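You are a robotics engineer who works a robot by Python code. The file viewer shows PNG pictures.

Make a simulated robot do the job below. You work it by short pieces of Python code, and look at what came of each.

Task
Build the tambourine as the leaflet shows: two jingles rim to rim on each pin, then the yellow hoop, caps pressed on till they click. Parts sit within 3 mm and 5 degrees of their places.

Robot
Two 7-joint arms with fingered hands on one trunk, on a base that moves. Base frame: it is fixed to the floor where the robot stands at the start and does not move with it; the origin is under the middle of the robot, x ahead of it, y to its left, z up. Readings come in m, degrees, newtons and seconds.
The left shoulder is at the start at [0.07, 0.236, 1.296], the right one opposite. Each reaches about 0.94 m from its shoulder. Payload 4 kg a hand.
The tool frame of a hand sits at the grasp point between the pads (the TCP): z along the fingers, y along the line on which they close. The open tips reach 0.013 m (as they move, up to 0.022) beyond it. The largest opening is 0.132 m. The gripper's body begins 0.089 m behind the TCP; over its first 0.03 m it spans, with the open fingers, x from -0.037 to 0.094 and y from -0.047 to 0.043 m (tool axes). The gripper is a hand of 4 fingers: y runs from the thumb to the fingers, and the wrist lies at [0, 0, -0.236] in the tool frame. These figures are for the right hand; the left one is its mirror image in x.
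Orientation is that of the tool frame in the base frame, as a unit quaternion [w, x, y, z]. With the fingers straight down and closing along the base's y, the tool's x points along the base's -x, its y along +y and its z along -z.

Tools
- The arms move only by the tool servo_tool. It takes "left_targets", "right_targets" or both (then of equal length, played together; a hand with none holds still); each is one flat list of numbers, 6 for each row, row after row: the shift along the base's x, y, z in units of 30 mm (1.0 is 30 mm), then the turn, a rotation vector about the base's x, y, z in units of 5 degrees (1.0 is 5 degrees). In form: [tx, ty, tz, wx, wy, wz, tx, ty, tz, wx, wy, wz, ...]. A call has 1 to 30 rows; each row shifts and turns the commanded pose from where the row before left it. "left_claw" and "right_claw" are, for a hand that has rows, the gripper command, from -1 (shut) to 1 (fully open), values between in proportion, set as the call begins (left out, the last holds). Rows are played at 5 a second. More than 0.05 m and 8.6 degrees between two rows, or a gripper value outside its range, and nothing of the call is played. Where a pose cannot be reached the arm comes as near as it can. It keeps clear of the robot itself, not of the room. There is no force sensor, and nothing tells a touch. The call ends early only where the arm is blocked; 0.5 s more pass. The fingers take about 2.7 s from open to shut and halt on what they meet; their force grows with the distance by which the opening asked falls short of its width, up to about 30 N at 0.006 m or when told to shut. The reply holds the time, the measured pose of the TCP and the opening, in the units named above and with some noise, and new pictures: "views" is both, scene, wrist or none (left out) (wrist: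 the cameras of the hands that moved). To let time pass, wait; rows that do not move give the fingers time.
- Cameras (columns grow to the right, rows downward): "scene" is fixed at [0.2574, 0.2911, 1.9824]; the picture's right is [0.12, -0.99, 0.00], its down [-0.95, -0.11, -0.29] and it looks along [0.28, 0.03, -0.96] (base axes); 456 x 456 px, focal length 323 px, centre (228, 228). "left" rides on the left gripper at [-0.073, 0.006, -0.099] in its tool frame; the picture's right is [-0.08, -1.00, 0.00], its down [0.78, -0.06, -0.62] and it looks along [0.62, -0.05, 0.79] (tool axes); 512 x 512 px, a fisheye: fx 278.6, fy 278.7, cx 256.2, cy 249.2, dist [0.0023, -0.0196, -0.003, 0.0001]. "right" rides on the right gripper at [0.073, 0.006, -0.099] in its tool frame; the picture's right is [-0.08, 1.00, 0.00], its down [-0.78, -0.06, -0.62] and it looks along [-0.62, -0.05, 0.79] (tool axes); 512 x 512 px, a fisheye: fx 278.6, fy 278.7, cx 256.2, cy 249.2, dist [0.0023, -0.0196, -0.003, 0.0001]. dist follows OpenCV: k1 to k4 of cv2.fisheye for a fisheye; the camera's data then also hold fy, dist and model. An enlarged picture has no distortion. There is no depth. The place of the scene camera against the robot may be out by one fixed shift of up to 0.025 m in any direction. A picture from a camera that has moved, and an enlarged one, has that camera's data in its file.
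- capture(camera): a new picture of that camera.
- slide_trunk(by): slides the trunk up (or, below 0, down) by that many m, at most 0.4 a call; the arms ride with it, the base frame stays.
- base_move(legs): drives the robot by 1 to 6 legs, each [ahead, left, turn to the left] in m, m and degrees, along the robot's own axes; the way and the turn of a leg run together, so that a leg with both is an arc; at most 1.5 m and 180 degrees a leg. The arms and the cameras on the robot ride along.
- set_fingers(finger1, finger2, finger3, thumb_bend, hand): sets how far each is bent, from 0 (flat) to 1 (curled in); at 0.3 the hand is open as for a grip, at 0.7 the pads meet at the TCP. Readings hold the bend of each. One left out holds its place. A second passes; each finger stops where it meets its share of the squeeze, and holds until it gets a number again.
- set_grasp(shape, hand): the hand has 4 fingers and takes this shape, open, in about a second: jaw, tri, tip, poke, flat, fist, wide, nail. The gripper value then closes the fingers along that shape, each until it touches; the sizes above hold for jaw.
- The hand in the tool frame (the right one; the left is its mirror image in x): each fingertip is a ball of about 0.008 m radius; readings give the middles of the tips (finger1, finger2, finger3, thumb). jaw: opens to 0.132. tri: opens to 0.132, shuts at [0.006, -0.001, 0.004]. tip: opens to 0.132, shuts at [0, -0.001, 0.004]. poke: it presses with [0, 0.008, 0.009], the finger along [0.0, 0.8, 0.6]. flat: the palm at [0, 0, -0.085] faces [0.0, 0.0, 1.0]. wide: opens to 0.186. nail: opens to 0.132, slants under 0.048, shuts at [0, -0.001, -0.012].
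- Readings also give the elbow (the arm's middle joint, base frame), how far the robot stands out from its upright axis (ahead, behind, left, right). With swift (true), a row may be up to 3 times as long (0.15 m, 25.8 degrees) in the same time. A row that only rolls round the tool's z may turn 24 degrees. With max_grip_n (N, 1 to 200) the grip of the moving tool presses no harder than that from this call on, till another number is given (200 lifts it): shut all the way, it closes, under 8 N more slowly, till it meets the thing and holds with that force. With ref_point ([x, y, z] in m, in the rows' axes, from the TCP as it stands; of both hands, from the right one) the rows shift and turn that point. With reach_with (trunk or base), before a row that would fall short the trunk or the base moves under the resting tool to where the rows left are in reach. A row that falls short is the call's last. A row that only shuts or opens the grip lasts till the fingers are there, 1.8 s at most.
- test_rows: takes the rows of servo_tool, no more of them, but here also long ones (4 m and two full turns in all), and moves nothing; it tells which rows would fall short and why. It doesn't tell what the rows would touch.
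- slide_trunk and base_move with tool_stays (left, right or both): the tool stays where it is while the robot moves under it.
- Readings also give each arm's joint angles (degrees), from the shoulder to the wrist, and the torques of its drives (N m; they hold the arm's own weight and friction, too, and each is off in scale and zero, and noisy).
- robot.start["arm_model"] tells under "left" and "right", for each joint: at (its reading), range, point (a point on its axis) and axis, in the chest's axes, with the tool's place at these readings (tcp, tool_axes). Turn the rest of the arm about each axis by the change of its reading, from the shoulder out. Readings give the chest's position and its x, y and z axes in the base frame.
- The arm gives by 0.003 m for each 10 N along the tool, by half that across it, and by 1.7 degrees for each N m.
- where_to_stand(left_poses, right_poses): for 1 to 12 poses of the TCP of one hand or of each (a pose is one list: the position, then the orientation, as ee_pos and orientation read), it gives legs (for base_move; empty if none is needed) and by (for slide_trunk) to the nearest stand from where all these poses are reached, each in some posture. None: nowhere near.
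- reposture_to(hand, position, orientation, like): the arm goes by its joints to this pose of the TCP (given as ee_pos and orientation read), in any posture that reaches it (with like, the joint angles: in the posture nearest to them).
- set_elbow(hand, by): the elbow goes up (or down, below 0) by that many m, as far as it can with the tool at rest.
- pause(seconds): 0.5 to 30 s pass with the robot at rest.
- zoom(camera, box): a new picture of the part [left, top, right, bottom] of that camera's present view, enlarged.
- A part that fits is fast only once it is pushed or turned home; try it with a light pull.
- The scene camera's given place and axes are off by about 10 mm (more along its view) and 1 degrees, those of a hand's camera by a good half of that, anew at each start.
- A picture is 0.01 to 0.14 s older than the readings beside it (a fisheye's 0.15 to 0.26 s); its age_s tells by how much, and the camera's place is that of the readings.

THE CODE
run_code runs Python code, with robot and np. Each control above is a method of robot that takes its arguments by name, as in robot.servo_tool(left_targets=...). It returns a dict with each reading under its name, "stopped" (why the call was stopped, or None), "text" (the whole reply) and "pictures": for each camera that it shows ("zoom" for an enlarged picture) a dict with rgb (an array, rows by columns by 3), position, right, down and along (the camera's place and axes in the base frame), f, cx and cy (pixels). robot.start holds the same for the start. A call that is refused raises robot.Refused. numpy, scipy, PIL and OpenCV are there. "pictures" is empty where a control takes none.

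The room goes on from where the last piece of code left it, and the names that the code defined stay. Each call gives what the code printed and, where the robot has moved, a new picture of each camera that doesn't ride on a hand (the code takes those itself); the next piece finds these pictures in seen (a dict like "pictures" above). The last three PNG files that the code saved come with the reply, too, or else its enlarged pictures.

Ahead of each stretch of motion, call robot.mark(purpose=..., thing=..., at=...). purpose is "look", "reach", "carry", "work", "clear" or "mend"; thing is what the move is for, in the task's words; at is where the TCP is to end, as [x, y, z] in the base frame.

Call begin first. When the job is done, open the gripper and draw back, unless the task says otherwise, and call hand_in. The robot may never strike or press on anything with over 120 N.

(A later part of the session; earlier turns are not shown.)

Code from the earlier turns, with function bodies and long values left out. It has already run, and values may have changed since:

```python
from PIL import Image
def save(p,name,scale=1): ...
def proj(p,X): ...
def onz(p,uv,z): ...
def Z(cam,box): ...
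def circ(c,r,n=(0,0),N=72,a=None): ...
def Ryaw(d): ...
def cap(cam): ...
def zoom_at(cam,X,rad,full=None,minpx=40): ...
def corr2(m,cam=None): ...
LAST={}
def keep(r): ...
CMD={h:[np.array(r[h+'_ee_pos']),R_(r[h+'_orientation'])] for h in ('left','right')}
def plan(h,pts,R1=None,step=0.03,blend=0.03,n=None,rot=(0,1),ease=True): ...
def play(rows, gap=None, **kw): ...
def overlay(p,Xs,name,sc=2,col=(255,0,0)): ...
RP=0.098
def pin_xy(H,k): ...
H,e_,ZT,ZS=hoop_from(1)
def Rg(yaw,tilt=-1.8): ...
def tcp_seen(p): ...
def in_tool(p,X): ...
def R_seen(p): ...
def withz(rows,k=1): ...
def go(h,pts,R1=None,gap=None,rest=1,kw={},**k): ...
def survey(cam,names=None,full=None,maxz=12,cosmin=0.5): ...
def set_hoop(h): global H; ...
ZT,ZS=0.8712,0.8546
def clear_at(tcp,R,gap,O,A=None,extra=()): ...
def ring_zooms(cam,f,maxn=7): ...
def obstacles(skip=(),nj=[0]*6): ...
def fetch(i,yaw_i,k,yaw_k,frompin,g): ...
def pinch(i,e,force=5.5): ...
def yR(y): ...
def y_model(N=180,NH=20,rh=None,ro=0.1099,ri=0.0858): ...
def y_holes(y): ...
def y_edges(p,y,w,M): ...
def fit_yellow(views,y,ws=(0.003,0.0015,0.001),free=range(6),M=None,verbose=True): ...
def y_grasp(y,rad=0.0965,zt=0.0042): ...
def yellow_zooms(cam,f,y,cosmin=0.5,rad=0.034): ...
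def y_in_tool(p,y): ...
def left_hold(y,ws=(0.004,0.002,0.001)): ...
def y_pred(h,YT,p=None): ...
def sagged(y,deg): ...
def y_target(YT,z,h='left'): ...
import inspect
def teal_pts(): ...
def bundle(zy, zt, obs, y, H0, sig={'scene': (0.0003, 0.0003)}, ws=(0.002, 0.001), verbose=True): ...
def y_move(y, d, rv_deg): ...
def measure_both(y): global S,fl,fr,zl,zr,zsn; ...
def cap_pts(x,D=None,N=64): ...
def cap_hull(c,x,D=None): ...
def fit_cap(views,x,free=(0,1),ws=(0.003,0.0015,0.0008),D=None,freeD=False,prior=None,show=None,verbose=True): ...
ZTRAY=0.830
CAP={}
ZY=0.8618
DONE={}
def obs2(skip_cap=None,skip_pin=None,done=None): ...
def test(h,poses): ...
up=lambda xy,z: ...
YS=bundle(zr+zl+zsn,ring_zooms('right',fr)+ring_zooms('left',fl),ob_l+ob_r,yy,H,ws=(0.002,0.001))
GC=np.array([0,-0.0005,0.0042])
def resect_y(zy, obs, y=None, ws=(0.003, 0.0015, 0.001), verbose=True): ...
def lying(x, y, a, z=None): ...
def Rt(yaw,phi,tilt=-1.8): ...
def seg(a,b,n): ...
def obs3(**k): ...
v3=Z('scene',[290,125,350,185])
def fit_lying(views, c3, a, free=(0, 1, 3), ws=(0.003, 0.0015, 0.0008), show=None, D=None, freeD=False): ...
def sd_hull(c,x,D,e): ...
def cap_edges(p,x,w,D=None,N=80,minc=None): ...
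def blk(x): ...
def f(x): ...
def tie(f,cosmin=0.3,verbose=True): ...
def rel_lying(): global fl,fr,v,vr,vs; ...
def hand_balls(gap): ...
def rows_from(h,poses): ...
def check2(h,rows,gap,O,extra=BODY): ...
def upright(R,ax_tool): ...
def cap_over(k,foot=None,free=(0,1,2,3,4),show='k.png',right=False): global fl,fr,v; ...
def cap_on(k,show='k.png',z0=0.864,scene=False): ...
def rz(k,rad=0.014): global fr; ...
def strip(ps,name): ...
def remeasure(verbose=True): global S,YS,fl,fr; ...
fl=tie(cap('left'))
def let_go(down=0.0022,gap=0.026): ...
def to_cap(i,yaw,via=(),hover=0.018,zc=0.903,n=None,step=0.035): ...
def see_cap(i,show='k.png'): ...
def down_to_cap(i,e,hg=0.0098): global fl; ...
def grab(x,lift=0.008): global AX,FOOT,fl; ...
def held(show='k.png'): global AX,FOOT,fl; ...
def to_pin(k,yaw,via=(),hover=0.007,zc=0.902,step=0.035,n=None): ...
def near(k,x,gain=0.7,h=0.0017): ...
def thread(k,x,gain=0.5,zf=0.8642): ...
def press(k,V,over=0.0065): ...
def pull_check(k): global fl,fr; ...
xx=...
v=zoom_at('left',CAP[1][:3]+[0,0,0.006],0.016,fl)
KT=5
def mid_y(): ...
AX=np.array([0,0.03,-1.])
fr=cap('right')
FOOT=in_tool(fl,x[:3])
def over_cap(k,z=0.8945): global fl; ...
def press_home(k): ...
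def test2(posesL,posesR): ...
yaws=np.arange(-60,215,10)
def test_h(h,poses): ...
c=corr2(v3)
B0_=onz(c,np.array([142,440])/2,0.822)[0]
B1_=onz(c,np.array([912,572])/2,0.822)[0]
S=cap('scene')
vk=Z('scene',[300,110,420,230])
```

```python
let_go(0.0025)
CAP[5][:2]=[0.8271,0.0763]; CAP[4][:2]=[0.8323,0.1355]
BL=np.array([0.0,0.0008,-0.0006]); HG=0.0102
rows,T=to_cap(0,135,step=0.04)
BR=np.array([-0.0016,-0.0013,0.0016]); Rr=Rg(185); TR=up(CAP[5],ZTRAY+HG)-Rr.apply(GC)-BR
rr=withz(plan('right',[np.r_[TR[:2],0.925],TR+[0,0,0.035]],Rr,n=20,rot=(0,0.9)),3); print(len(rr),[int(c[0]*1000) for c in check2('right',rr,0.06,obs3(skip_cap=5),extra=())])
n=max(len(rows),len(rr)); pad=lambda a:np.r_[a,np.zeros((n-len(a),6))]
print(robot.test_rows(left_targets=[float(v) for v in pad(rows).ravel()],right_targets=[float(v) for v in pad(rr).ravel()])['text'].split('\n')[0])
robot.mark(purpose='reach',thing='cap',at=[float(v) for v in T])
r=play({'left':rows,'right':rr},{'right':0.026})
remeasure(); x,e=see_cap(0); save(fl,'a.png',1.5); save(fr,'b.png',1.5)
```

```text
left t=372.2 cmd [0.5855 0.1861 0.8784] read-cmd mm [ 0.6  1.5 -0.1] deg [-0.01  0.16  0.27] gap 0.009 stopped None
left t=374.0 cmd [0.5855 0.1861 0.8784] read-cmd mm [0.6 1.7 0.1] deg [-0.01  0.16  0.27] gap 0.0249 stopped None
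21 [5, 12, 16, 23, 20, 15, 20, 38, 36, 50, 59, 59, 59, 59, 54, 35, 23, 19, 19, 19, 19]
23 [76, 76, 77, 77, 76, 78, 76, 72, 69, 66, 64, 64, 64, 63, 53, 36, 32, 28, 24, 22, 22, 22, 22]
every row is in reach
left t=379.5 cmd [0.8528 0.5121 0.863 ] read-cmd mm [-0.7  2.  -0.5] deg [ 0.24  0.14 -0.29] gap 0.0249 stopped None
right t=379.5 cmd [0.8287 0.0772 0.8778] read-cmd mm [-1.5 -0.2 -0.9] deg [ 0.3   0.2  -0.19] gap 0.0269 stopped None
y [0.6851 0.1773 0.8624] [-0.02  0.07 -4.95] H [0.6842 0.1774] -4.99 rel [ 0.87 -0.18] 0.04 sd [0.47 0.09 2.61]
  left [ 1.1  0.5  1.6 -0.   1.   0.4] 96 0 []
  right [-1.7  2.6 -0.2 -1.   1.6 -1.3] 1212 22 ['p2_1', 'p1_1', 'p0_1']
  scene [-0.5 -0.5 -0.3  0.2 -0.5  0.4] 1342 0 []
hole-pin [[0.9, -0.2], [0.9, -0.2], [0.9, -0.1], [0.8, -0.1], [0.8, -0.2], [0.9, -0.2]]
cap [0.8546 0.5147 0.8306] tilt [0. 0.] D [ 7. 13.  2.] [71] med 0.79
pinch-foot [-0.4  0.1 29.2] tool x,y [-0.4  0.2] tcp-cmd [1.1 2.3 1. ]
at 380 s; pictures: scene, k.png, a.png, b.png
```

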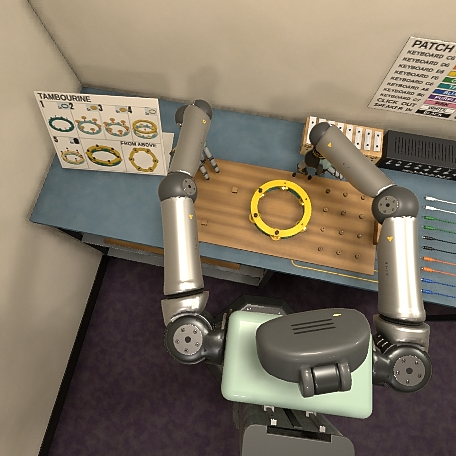

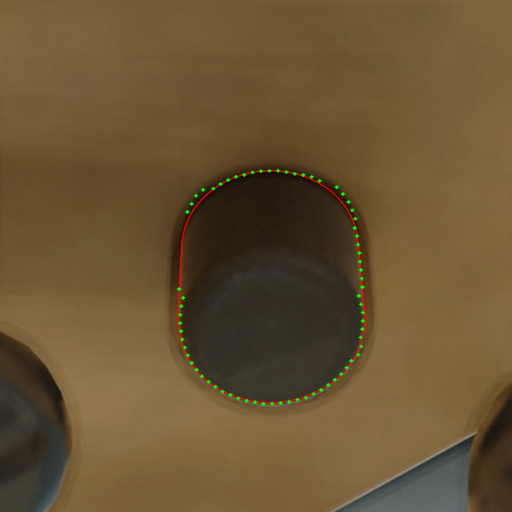

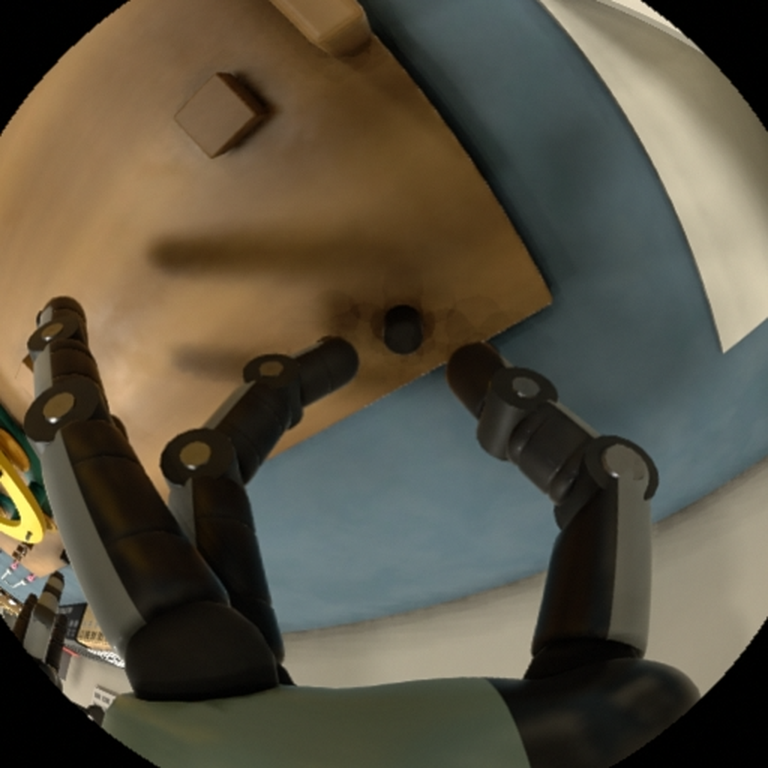

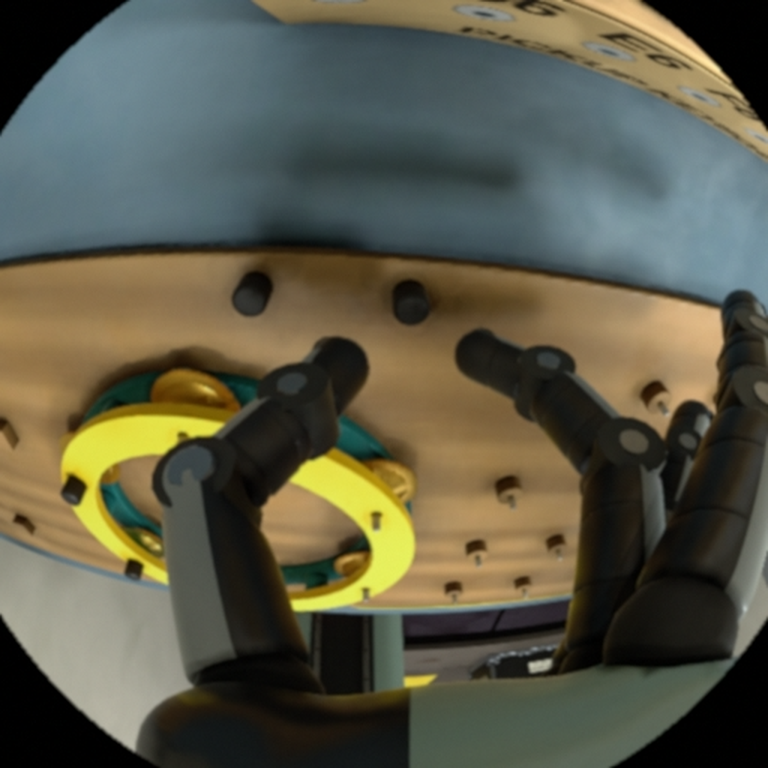

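```python
src=inspect.getsource(bundle).replace("            return np.concatenate(out)\n        s=least_squares","            out.append(np.r_[(yy[2]-0.8619)/0.00003,(yy[3]+0.0015)/0.0004,(yy[4]-0.001)/0.0004])\n            return np.concatenate(out)\n        s=least_squares"); assert '0.8619' in src
exec(src); YS[2]=0.8619; remeasure(); x,e=see_cap(0)
CAPD=[0.00697,0.013,0.002]
x,e=down_to_cap(0,e,hg=0.0101)
v=zoom_at('left',CAP[0][:3]+[0,0,0.006],0.016,fl); xx=fit_cap([v],x,free=(0,1,2),ws=(0.0015,0.0008,0.0005)); print(np.round(in_tool(fl,xx[:3])*1000,1),LAST['left_ee_pos'])
```

```text
Traceback (most recent call last):
  File "code163", line 2, in <module>
    exec(src); YS[2]=0.8619; remeasure(); x,e=see_cap(0)
                             ~~~~~~~~~^^
  File "code139", line 11, in remeasure
    resect_y(zl,[],y,verbose=False); resect_y(zr,[],y,verbose=False); nm=[f'p{k}_1' for k in range(6) if k not in DONE]
    ~~~~~~~~^^^^^^^^^^^^^^^^^^^^^^^
  File "code104", line 6, in resect_y
    y=YS if y is None else y; m0=meta(zy[0],zy[0]['cam']); k=vkey(m0); c0=corr(m0); Mo=y_model(); sg=np.r_[[SIG_R]*3,[SIG_T]*3]; v=VC.get(k,np.zeros(6))
                                      ~~^^^
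IndexError: list index out of range
at 380 s; pictures: 2740_zoom.png, 2741_zoom.png, 2742_zoom.png
```

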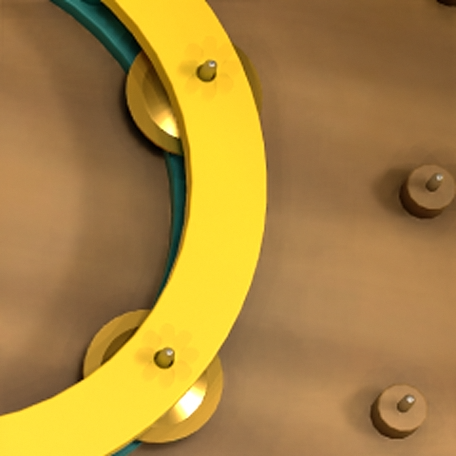

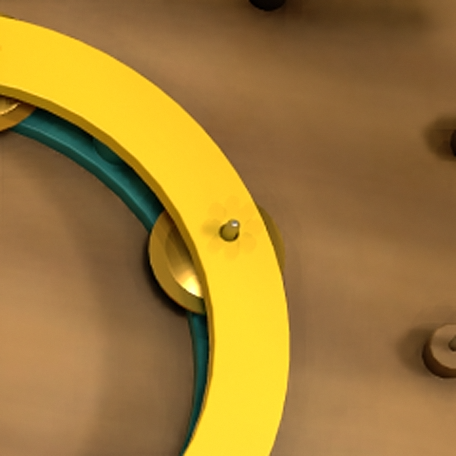

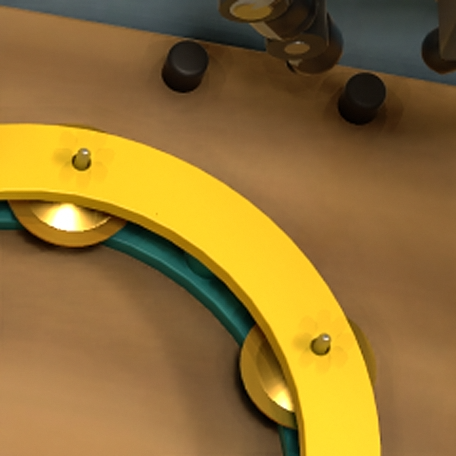

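```python
_resect_y=resect_y
def resect_y(zy,obs,y=None,**k):
    if len(zy)>=2:
        try: _resect_y(zy,obs,y,**k)
        except Exception as ex: print('no tie',ex)
remeasure(); CAPD=[0.00697,0.013,0.002]
def see_cap_free(i,show='k.png'):
    v=zoom_at('left',CAP[i][:3]+[0,0,0.006],0.016,fl); Gs=tcp_seen(fl)+R_seen(fl).apply(GC)
    xa=fit_cap([v],CAP[i],free=(0,1),ws=(0.003,0.0015,0.0008,0.0005),show=show); xb=fit_cap([v],xa,free=(0,1,2),ws=(0.0008,0.0005))
    for xx in (xa,xb): e=Gs-xx[:3]; print('pinch-foot',np.round(e*1000,1),'tool x,y',np.round(R_seen(fl).inv().apply(np.r_[e[:2],0])[:2]*1000,1))
    print('tcp-cmd',np.round((tcp_seen(fl)-CMD['left'][0])*1000,1),'read',LAST['left_ee_pos']); return xa,xb,Gs
xa,xb,Gs=see_cap_free(0); e=Gs-(xa+xb)[:3]/2; e[2]=(e[2]+0.0292)/2
r=go('left',[CMD['left'][0]-e*[0.7,0.7,1]+[0,0,0.0101]],n=5,rest=3); fl=cap('left'); xa,xb,Gs=see_cap_free(0)
```

```text
y [0.6851 0.1775 0.8619] [-0.07  0.06 -4.92] H [0.6855 0.1778] -5.17 rel [-0.39 -0.22] 0.25 sd [0.23 0.09 2.86]
  right [-2.5  2.2 -0.2 -1.   2.  -1.6] 1213 21 ['p2_1', 'p1_1', 'p0_1']
  scene [-0.4 -0.4 -0.2  0.2 -0.4  0.3] 1342 0 []
hole-pin [[-0.0, -0.5], [-0.0, -0.0], [-0.4, 0.2], [-0.7, 0.0], [-0.8, -0.4], [-0.4, -0.7]]
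cap [0.855  0.5144 0.83  ] tilt [0. 0.] D [ 6.97 13.    2.  ] [66] med 1.22
cap [0.8544 0.5148 0.8311] tilt [0. 0.] D [ 6.97 13.    2.  ] [71] med 0.74
pinch-foot [-0.7  0.3 29.8] tool x,y [-0.7  0.3]
pinch-foot [-0.2 -0.1 28.7] tool x,y [-0.1  0.2]
tcp-cmd [1.1 2.3 1. ] read [0.8521, 0.5141, 0.8625]
left t=381.4 cmd [0.8532 0.5121 0.8439] read-cmd mm [0.4 2.1 1.1] deg [ 0.25  0.14 -0.18] gap 0.0256 stopped None
cap [0.8549 0.514  0.83  ] tilt [0. 0.] D [ 6.97 13.    2.  ] [76] med 1.11
cap [0.8544 0.5144 0.8309] tilt [0. 0.] D [ 6.97 13.    2.  ] [79] med 0.45
pinch-foot [ 0.1 -0.3 10.9] tool x,y [0.3 0.1]
pinch-foot [ 0.7 -0.8 10. ] tool x,y [1. 0.]
tcp-cmd [1.6 1.3 1.2] read [0.8536, 0.5142, 0.845]
at 381 s; pictures: scene, k.png
```

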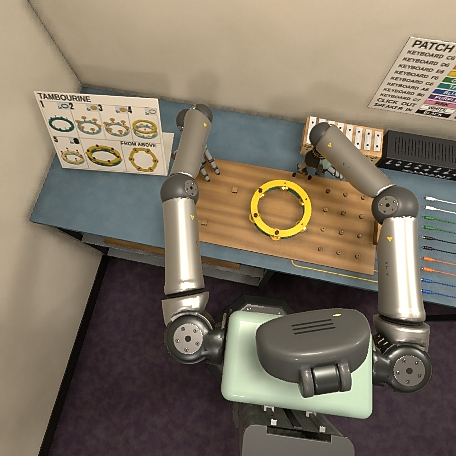

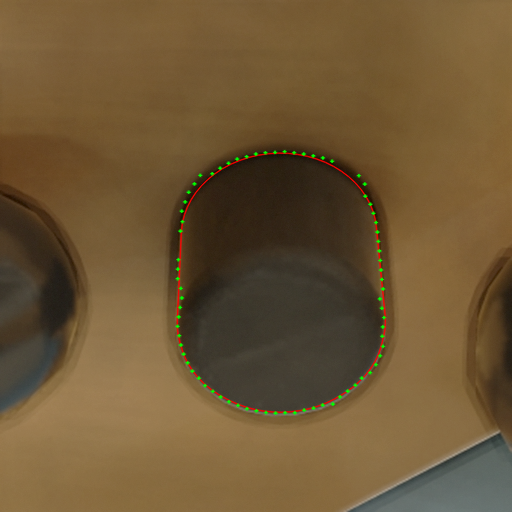

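```python
r=go('left',[CMD['left'][0]-[0,0,0.0011]],n=1,rest=2); fl=cap('left'); xa,xb,Gs=see_cap_free(0)
def grab(x,lift=0.008):
    global fl,FOOT,AX
    F0=in_tool(fl,x[:3]); a0=R_seen(fl).inv().apply([0,0,1])
    r=play({'left':np.zeros((1,6))},{'left':0.0},max_grip_n=6)
    robot.mark(purpose='carry',thing='cap',at=[float(v) for v in up(pin_xy(H,KT),0.877)])
    r=go('left',[CMD['left'][0]+[0,0,lift]],n=2,rest=2); print(r['left_fingertips'],r['left_bend'])
    FOOT,AX=np.r_[F0[0],mid_y()-0.0003,F0[2]],a0; return held()
KT=0; CI=0
if Gs[2]-xa[2]<0.0107: x=grab(xa)
```

```text
left t=382.5 cmd [0.8532 0.5121 0.8428] read-cmd mm [0.7 1.6 1. ] deg [ 0.25  0.14 -0.18] gap 0.0262 stopped None
cap [0.8552 0.5152 0.83  ] tilt [0. 0.] D [ 6.97 13.    2.  ] [78] med 0.67
cap [0.855  0.5154 0.8305] tilt [0. 0.] D [ 6.97 13.    2.  ] [78] med 0.45
pinch-foot [ 0.2 -1.1  9.7] tool x,y [0.9 0.7]
pinch-foot [ 0.4 -1.4  9.1] tool x,y [1.3 0.6]
tcp-cmd [2.  1.7 1.1] read [0.8539, 0.5137, 0.8438]
left t=383.8 cmd [0.8532 0.5121 0.8428] read-cmd mm [1.  1.5 1.9] deg [ 0.31 -0.01 -0.29] gap 0.0102 stopped None
left t=384.9 cmd [0.8532 0.5121 0.8508] read-cmd mm [ 1.6  1.  -0.5] deg [ 0.24  0.14 -0.29] gap 0.0093 stopped None
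[[-0.0229, 0.0882, -0.0021], [0.0001, 0.0113, 0.0061], [0.0233, 0.0899, -0.0018], [-0.0004, -0.016, 0.0031]] [0.16, 0.68, 0.15, 0.66]
cap [0.8535 0.5168 0.8392] tilt [-0.2  3.7] D [ 6.97 13.    2.  ] [54] med 0.92
foot in tool [-4.1 -1.1 12. ] axis [ 0.0433 -0.0204 -0.9989]
at 385 s; pictures: scene, k.png
```

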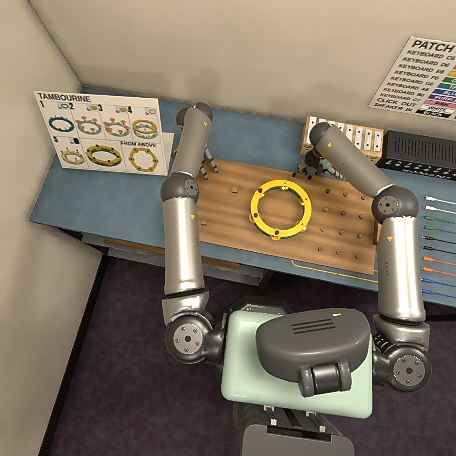

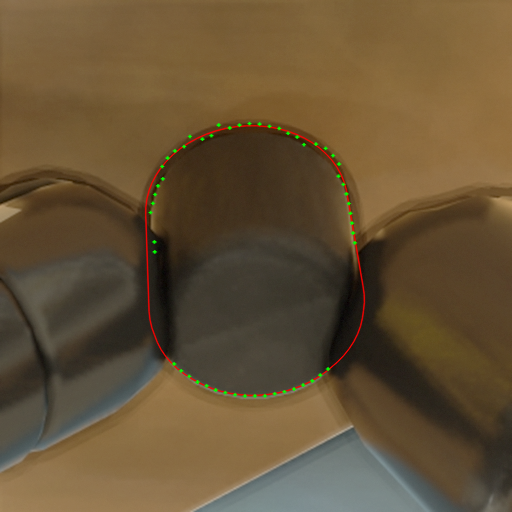

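```python
def held_fixed(zt=0.0137,name='k.png'):
    global fl
    fl=cap('left'); tc=tcp_seen(fl); Rs=R_seen(fl); F=tc+Rs.apply([-0.002,mid_y(),zt]); v=zoom_at('left',F+[0,0,0.005],0.016,fl)
    x=fit_cap([v],np.r_[F,0,0],free=(0,1),ws=(0.002,0.001,0.0006),show=name); print(np.round(in_tool(fl,x[:3])*1000,2)); return x
x=held_fixed(name='k1.png'); A=Z('left',[225,205,310,290])
r=keep(robot.pause(seconds=1.0)); print(r['left_finger_gap'],r['left_fingertips'])
x=held_fixed(name='k2.png'); B=Z('left',[225,205,310,290]); strip([A,B],'a.png')
```

```text
cap [0.8551 0.516  0.8374] tilt [0. 0.] D [ 6.97 13.    2.  ] [51] med 0.78
[-2.39 -1.68 13.7 ]
0.0085 [[-0.023, 0.0902, -0.0028], [0.0001, 0.0113, 0.0061], [0.0236, 0.0896, -0.0026], [-0.0001, -0.0156, 0.0039]]
cap [0.8549 0.5158 0.8374] tilt [0. 0.] D [ 6.97 13.    2.  ] [50] med 0.88
[-2.51 -1.56 13.7 ]
at 386 s; pictures: scene, k1.png, k2.png, a.png
```

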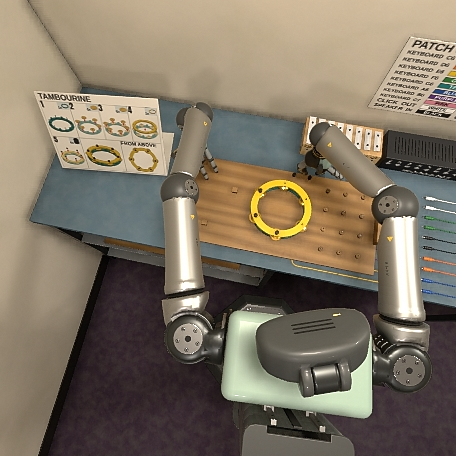

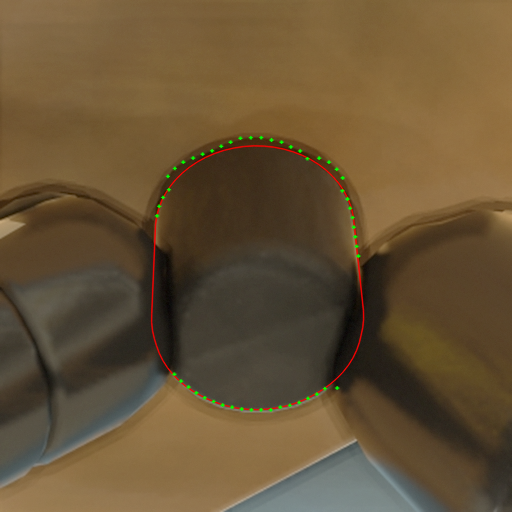

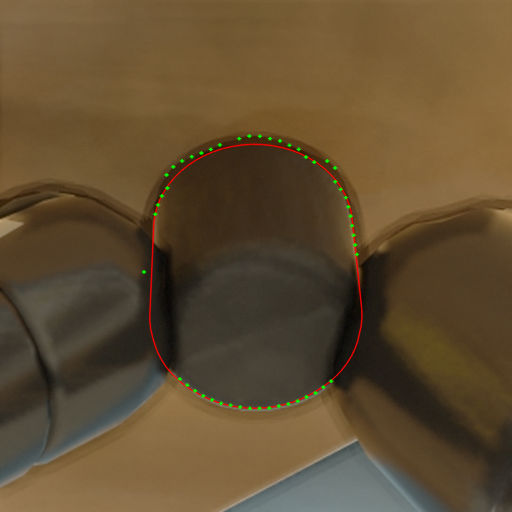

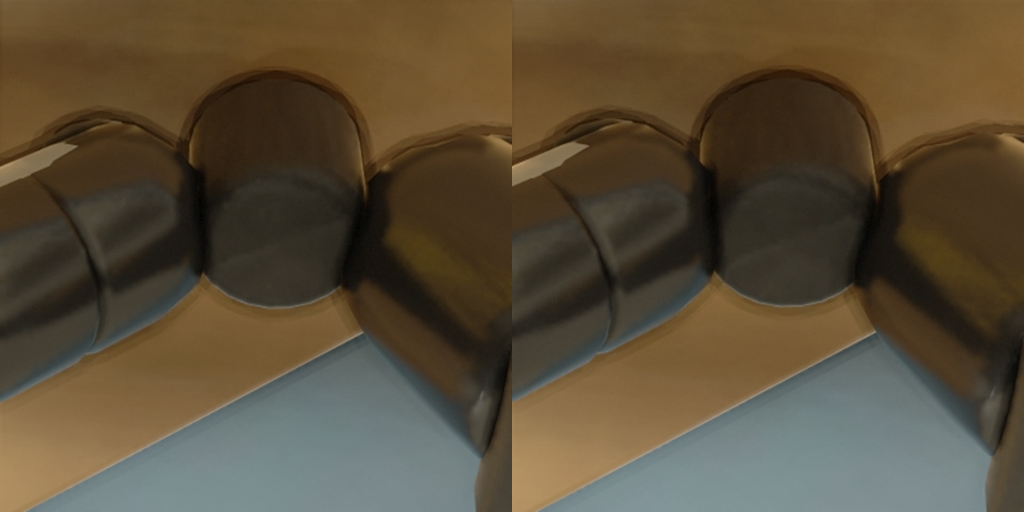

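```python
robot.mark(purpose='mend',thing='cap',at=[float(v) for v in CMD['left'][0]-[0,0,0.007]])
r=go('left',[CMD['left'][0]-[0,0,0.0072]],n=2,rest=1)
r=play({'left':np.zeros((3,6))},{'left':0.026})
fl=cap('left'); CAP[0][:2]=x[:2]; xa,xb,Gs=see_cap_free(0)
```

```text
left t=386.6 cmd [0.8532 0.5121 0.8436] read-cmd mm [ 0.1  2.3 -0.3] deg [ 0.24  0.14 -0.29] gap 0.0085 stopped None
left t=388.7 cmd [0.8532 0.5121 0.8436] read-cmd mm [2.4 2.6 0.5] deg [ 0.26 -0.12 -0.39] gap 0.0304 stopped None
cap [0.8546 0.514  0.83  ] tilt [0. 0.] D [ 6.97 13.    2.  ] [72] med 0.9
cap [0.8542 0.5143 0.8306] tilt [0. 0.] D [ 6.97 13.    2.  ] [77] med 0.56
pinch-foot [ 1.5 -1.  10.3] tool x,y [ 1.7 -0.3]
pinch-foot [ 1.8 -1.3  9.6] tool x,y [ 2.2 -0.4]
tcp-cmd [2.6 0.7 0.9] read [0.8556, 0.5147, 0.8441]
at 389 s; pictures: scene, k.png
```

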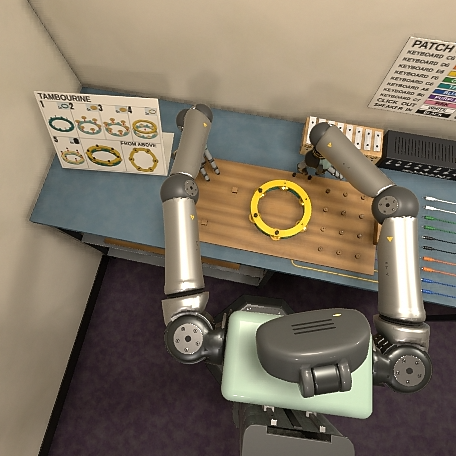

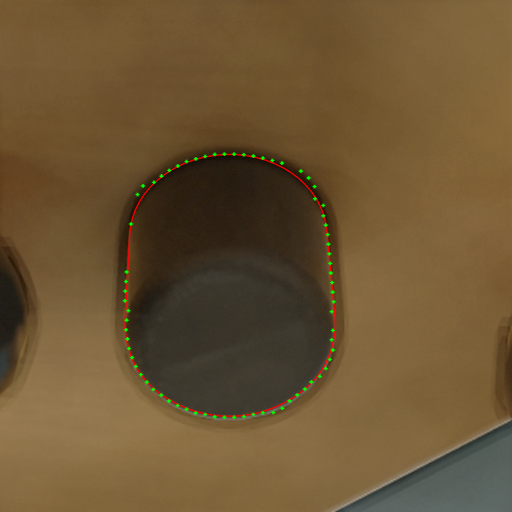

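```python
r=go('left',[CMD['left'][0]+[-0.0013,0.0011,0.0001]],n=2,rest=3); print(r['left_fingertips'])
fl=cap('left'); xa,xb,Gs=see_cap_free(0)
```

```text
left t=389.9 cmd [0.8519 0.5132 0.8437] read-cmd mm [-0.1  0.3  0.1] deg [ 0.2   0.03 -0.39] gap 0.0268 stopped None
[[-0.0233, 0.1013, -0.0101], [-0.0006, 0.0219, 0.0046], [0.0224, 0.1028, -0.0124], [-0.0005, -0.023, 0.0041]]
cap [0.8533 0.5145 0.83  ] tilt [0. 0.] D [ 6.97 13.    2.  ] [79] med 0.72
cap [0.8535 0.5144 0.8296] tilt [0. 0.] D [ 6.97 13.    2.  ] [78] med 0.66
pinch-foot [ 0.7 -0.3  9.6] tool x,y [ 0.7 -0.3]
pinch-foot [ 0.4 -0.1 10. ] tool x,y [ 0.4 -0.2]
tcp-cmd [1.8 0.8 0.1] read [0.8518, 0.5135, 0.8438]
at 390 s; pictures: scene, k.png
```

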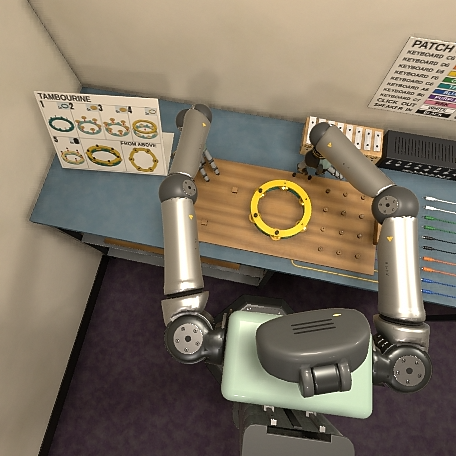

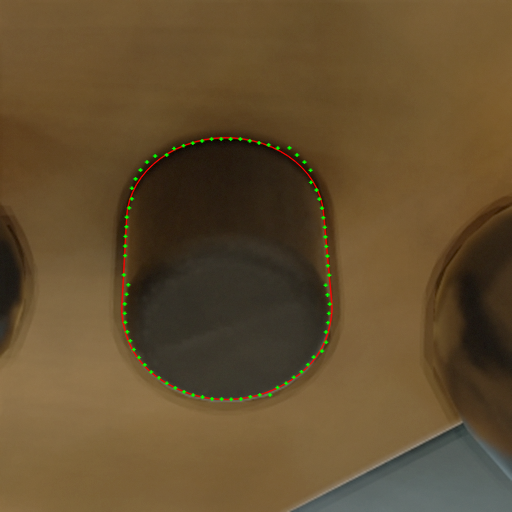

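```python
r=play({'left':np.array([[-0.0003/0.03,0.0003/0.03,0,0,0,0]]+[[0]*6]*4)},{'left':0.0},max_grip_n=5.5)
robot.mark(purpose='carry',thing='cap',at=[float(v) for v in up(pin_xy(H,0),0.877)])
r=go('left',[CMD['left'][0]+[0,0,0.012]],n=3,rest=2); print(r['left_fingertips'])
x=held_fixed(0.0139)
```

```text
left t=392.0 cmd [0.8516 0.5135 0.8437] read-cmd mm [-1.   0.5  0.8] deg [ 0.1   0.08 -0.18] gap 0.0093 stopped None
left t=393.2 cmd [0.8516 0.5135 0.8557] read-cmd mm [-1.1  2.2 -0.1] deg [ 0.1   0.08 -0.18] gap 0.0091 stopped None
[[-0.0232, 0.0817, 0.0028], [-0.0008, 0.0125, 0.005], [0.0228, 0.0812, 0.0034], [0.0, -0.0144, 0.0033]]
cap [0.8525 0.5154 0.842 ] tilt [0. 0.] D [ 6.97 13.    2.  ] [52] med 1.34
[-0.35 -0.92 13.88]
at 393 s; pictures: scene, k.png
```

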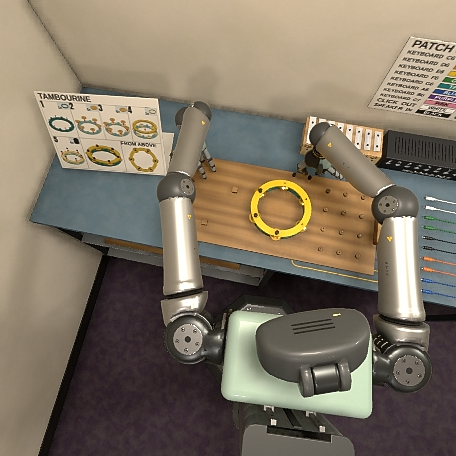

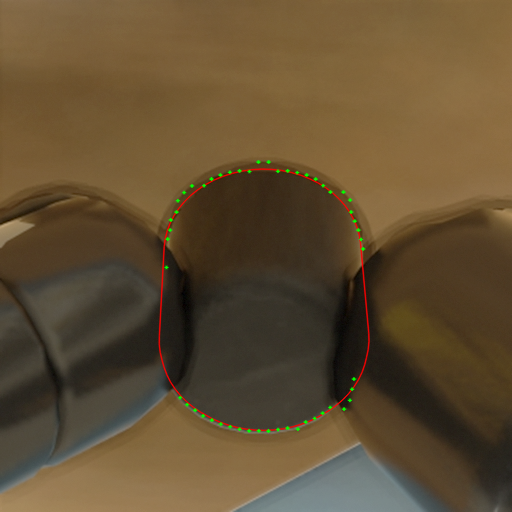

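```python
set_hoop([YS[0]-0.00045,YS[1]+0.00025,YS[5]]); FOOT=in_tool(fl,x[:3]); AX=np.array([0,0.031,-1.]); BL=np.array([-0.0004,0.0008,-0.0003])
rows,T=to_pin(0,150,step=0.038,zc=0.906)
t=robot.test_rows(left_targets=[float(v) for v in rows.ravel()])['text']; print(t.split('\n')[0])
if 'every row' in t:
    r=play({'left':rows}); print(r['left_fingertips']); remeasure(); x=cap_over(0,right=True); save(fr,'b.png',1.5)
```

```text
24 [15, 25, 41, 61, 62, 63, 56, 55, 34, 21, 30, 24, 26, 41, 32, 33, 30, 24, 23, 14, 11, 11, 11, 11]
every row is in reach
left t=398.8 cmd [0.629  0.096  0.8924] read-cmd mm [-1.  -0.1 -0.1] deg [-0.18  0.16 -0.16] gap 0.009 stopped None
[[-0.0232, 0.0817, 0.0028], [-0.0008, 0.0125, 0.005], [0.0228, 0.0812, 0.0034], [0.0, -0.0144, 0.0033]]
y [0.686  0.1779 0.8619] [-0.05  0.05 -7.17] H [0.6861 0.1781] -5.53 rel [-0.15 -0.22] -1.64 sd [0.26 0.09 3.96]
  left [-3.   3.3  1.4 -2.1 -0.5  2.4] 441 0 ['p1_1']
  right [-2.8  1.6 -5.7 -1.1  2.  -0.7] 1168 20 ['p1_1', 'p0_1']
  scene [-0.3 -0.8  0.   0.6 -0.3  0.2] 463 0 []
hole-pin [[-2.4, 1.4], [-2.7, -1.3], [-0.5, -3.0], [2.1, -1.9], [2.4, 0.9], [0.2, 2.6]]
  view [-2.4  3.6  0.7 -2.1 -0.5  2.4] 512 ['p1_1']
cap [0.6299 0.0956 0.8772] tilt [ 2.1 -1.1] D [ 6.97 13.    2.  ] [48, 28] med 0.32
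foot-pin [ 0.7 -2.8  6. ] in tool [ 0.3 -1.2 14.6] tcp-cmd [ 0.2 -0.9 -0.6]
at 399 s; pictures: scene, k.png, b.png
```

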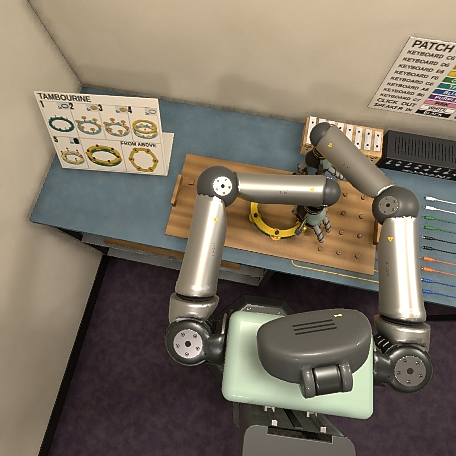

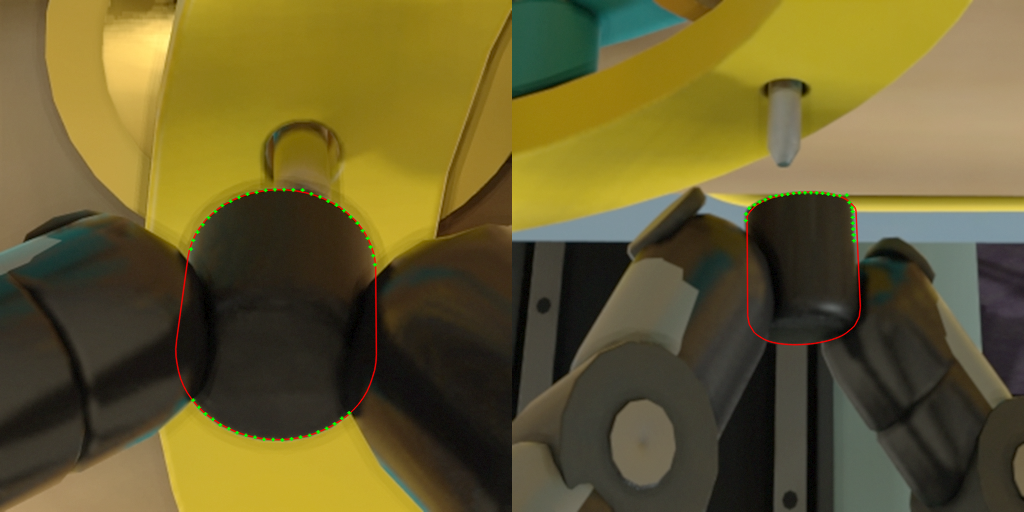

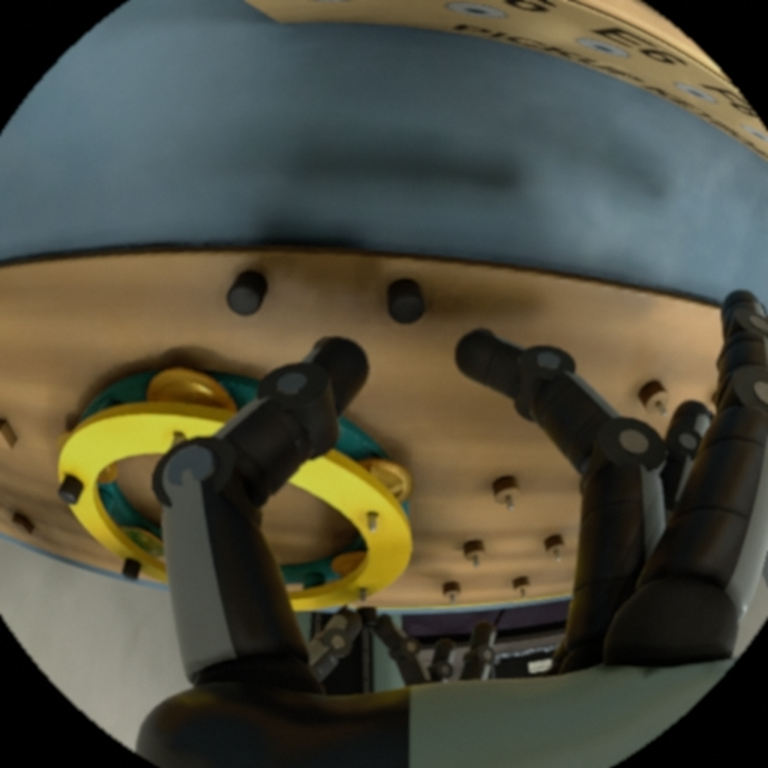

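```python
src=src.replace("(yy[4]-0.001)/0.0004])","(yy[4]-0.001)/0.0004,(yy[5]-hh[2])/0.001,(yy[:2]-hh[:2])/0.0004])"); exec(src)
PINL=0.008
def remeasure(verbose=True,scene_first=True):
    global YS,fl,fr,S
    fl=cap('left'); fr=cap('right'); S=cap('scene'); y=YS.copy()
    zr=yellow_zooms('right',fr,y,rad=0.05,cosmin=0.4); zl=yellow_zooms('left',fl,y,rad=0.04,cosmin=0.3); zsn=yellow_zooms('scene',S,y,rad=0.05)
    y=fit_yellow(zsn,y,free=[0,1],ws=(0.004,0.002,0.001),verbose=False); set_hoop(H+np.r_[y[:2]-YS[:2],0])
    resect_y(zl,[],y,verbose=False); resect_y(zr,[],y,verbose=False); nm=[f'p{k}_1' for k in range(6) if k not in DONE]
    ob=(survey('left',names=nm,full=fl,cosmin=0.3)[0]+survey('right',names=nm,full=fr,cosmin=0.3)[0]) if nm else []
    YS=bundle(zr+zl+zsn,ring_zooms('right',fr)[:4]+ring_zooms('left',fl)[:4],ob,y,H,ws=(0.0015,0.001),verbose=verbose)
YS=np.r_[0.6851,0.1775,0.8619,-0.0015,0.001,np.radians(-5.0)]; set_hoop([0.6848,0.1777,np.radians(-5.0)])
remeasure(); x=cap_over(0,right=True)
def show_pin(k,name='a.png'):
    ims=[]
    for cam,f in (('left',fl),('right',fr)):
        v=zoom_at(cam,up(pin_xy(H,k),0.872),0.012,f); pn=pin_xy(H,k); d=corr2(v)['position']-up(pn,0.868); w=np.cross([0,0,1],d); w/=np.linalg.norm(w)
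        overlay(v,[circ(y_holes(YS)[k],0.003,N=20),circ(up(pn,ZT),0.0008,N=8)]+[np.array([up(pn,z)+s*w*0.0021 for z in np.arange(0.862,0.8685,0.001)]) for s in (-1,1)],'t.png',1); ims.append(np.asarray(Image.open('t.png')))
    Image.fromarray(np.concatenate(ims,1)).resize((1536,768)).save(name)
show_pin(0)
```

```text
y [0.6859 0.1776 0.8619] [-0.07  0.05 -4.97] H [0.6857 0.1778] -4.98 rel [ 0.27 -0.21] 0.01 sd [0.23 0.09 0.93]
  left [-2.3  3.3 -1.5 -2.3 -0.5  2.4] 541 0 ['p1_1']
  right [-2.8  1.5 -2.  -0.8  2.6 -0.8] 1171 4 ['p1_1', 'p0_1']
  scene [-0.4 -0.8 -0.1  0.6 -0.4  0.1] 438 0 []
hole-pin [[0.3, -0.2], [0.3, -0.2], [0.3, -0.2], [0.3, -0.2], [0.3, -0.2], [0.3, -0.2]]
  view [-2.3  3.4 -1.7 -2.3 -0.5  2.4] 543 ['p1_1']
cap [0.6297 0.0954 0.877 ] tilt [ 2.5 -0. ] D [ 6.97 13.    2.  ] [48, 28] med 0.28
foot-pin [ 0.2 -2.1  5.8] in tool [ 0.4 -1.2 14.7] tcp-cmd [-0.1 -1.  -0.6]
at 399 s; pictures: k.png, t.png, a.png
```

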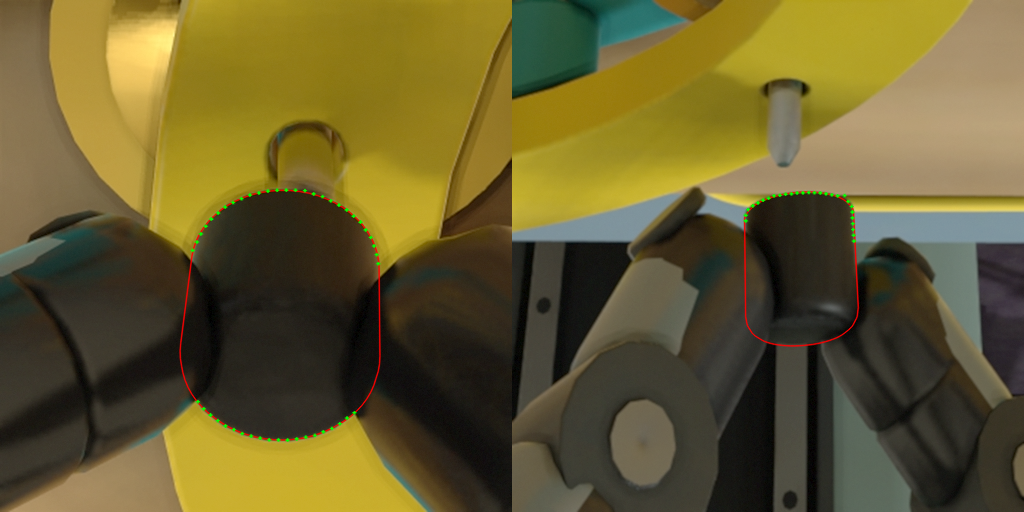

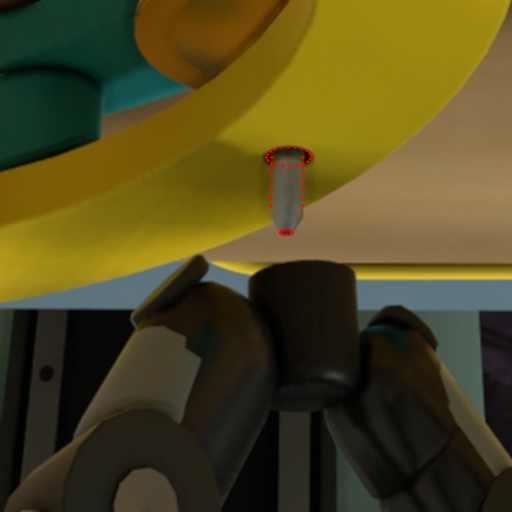

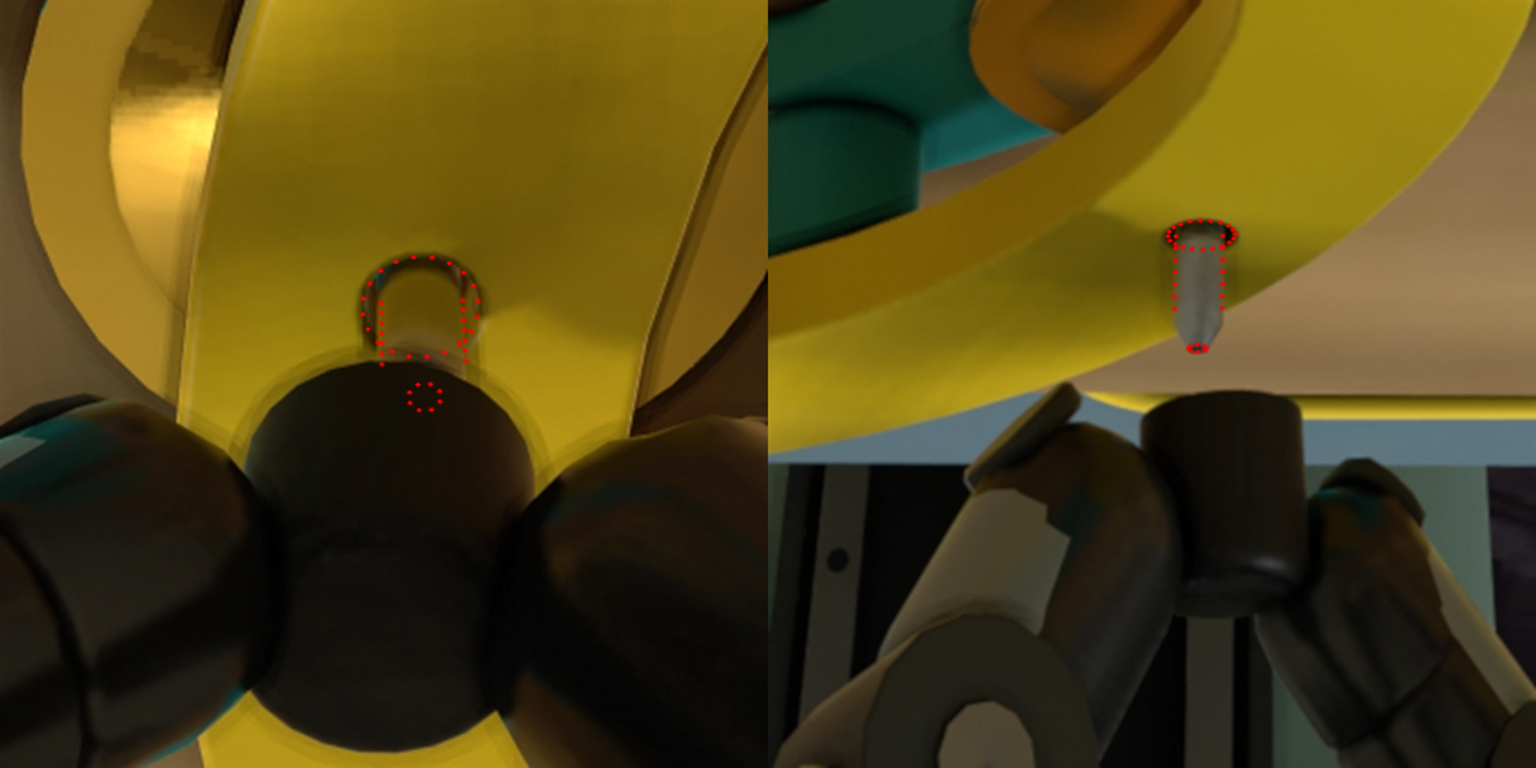

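```python
FOOT=in_tool(fl,x[:3])
x=near(0,x,gain=0.7,h=0.002); e=x[:3]-up(pin_xy(H,0),ZT)
if np.linalg.norm(e[:2])<0.0014 and e[2]>-0.0005: x=thread(0,x,zf=0.865)
```

```text
left t=400.0 cmd [0.6289 0.0975 0.8886] read-cmd mm [-0.3  1.4 -1.2] deg [-0.18  0.16 -0.16] gap 0.009 stopped None
  view [-0.4  2.8 -2.5 -1.  -0.1  1.6] 542 ['p1_1']
cap [0.631  0.0986 0.8735] tilt [2.6 0.3] D [ 6.97 13.    2.  ] [49, 28] med 0.31
foot-pin [1.5 1.1 2.3] in tool [ 0.3 -1.2 14.7] tcp-cmd [ 1.4  0.7 -0.4]
at 400 s; pictures: scene, k.png
```

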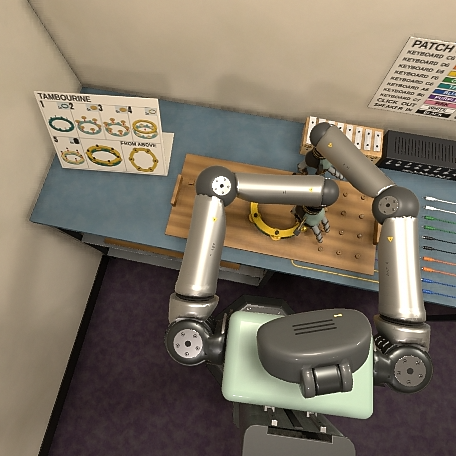

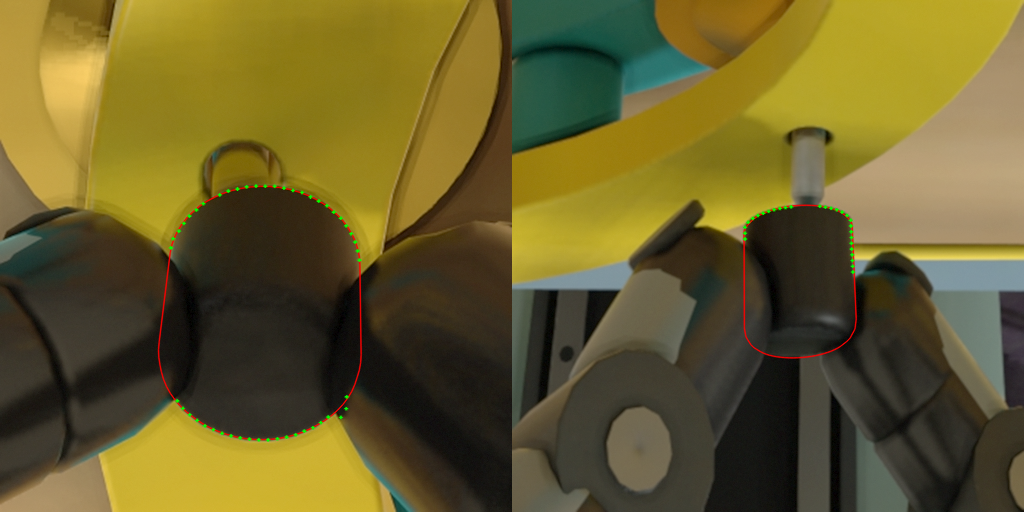

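```python
x=near(0,x,gain=0.55,h=0.0016); e=x[:3]-up(pin_xy(H,0),ZT)
if np.linalg.norm(e[:2])<0.0014 and e[2]>-0.0005: x=thread(0,x,zf=0.865)
```

```text
left t=401.3 cmd [0.6281 0.0969 0.8879] read-cmd mm [-0.8  2.1 -1.7] deg [-0.18  0.16 -0.16] gap 0.009 stopped None
  view [-0.3  3.1 -2.7  0.1 -0.4  0.6] 537 ['p1_1']
cap [0.63   0.098  0.8726] tilt [2.4 0.1] D [ 6.97 13.    2.  ] [50, 27] med 0.31
foot-pin [0.5 0.5 1.4] in tool [ 0.4 -1.2 14.9] tcp-cmd [ 1.2  0.7 -0.5]
left t=402.8 cmd [0.6279 0.0967 0.8804] read-cmd mm [-0.3  1.8 -0.6] deg [-0.18  0.16 -0.16] gap 0.0087 stopped None
  view [-0.8  3.8 -1.6  0.7  0.3  0.1] 471 ['p1_1', 'p2_1']
cap [0.6293 0.0979 0.8652] tilt [4.  3.8] D [ 6.97 13.    2.  ] [49, 24] med 0.34
foot-pin [-0.2  0.4 -6. ] in tool [-0.3 -1.3 15. ] tcp-cmd [ 1.3  0.5 -0.1]
at 403 s; pictures: scene, k.png
```

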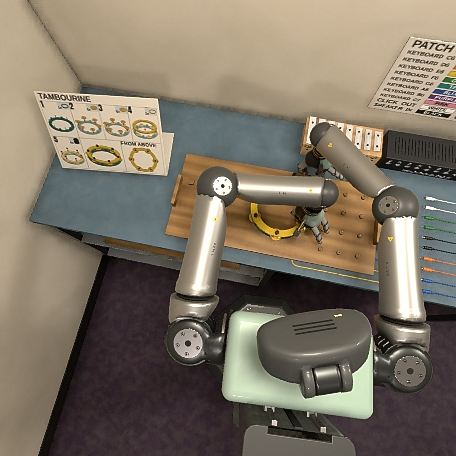

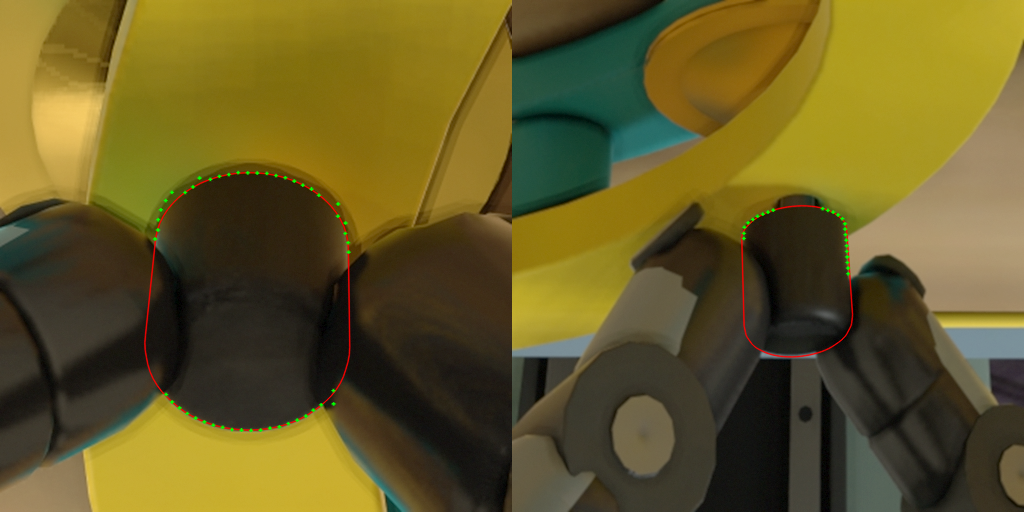

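```python
BL=np.array([0.0008,0.0004,-0.0003]); press_home(0)
```

```text
left t=404.5 cmd [0.6279 0.0967 0.8804] read-cmd mm [ 0.   1.9 -0.5] deg [-0.18  0.16 -0.16] gap 0.0224 stopped None
left t=406.0 cmd [0.6277 0.0958 0.8945] read-cmd mm [-0.2  0.7 -1.1] deg [-0.13  0.39 -0.02] gap 0.0224 stopped None
left t=407.3 cmd [0.6277 0.0958 0.8945] read-cmd mm [-0.2  0.9 -1.3] deg [-0.13  0.39 -0.02] gap 0.0 stopped None
V-pin [-0.2 -0.3  5.8]
[20.83, 3.74, 10.18, -1.77, -0.05, 0.04, 0.15]
left t=409.1 cmd [0.6278 0.096  0.8809] read-cmd mm [0.7 0.8 7.5] deg [-0.38  0.34 -0.13] gap 0.0 stopped None
[14.32, 1.79, 4.06, -0.65, 0.0, -0.24, 0.12]
at 409 s; pictures: scene, b.png
```

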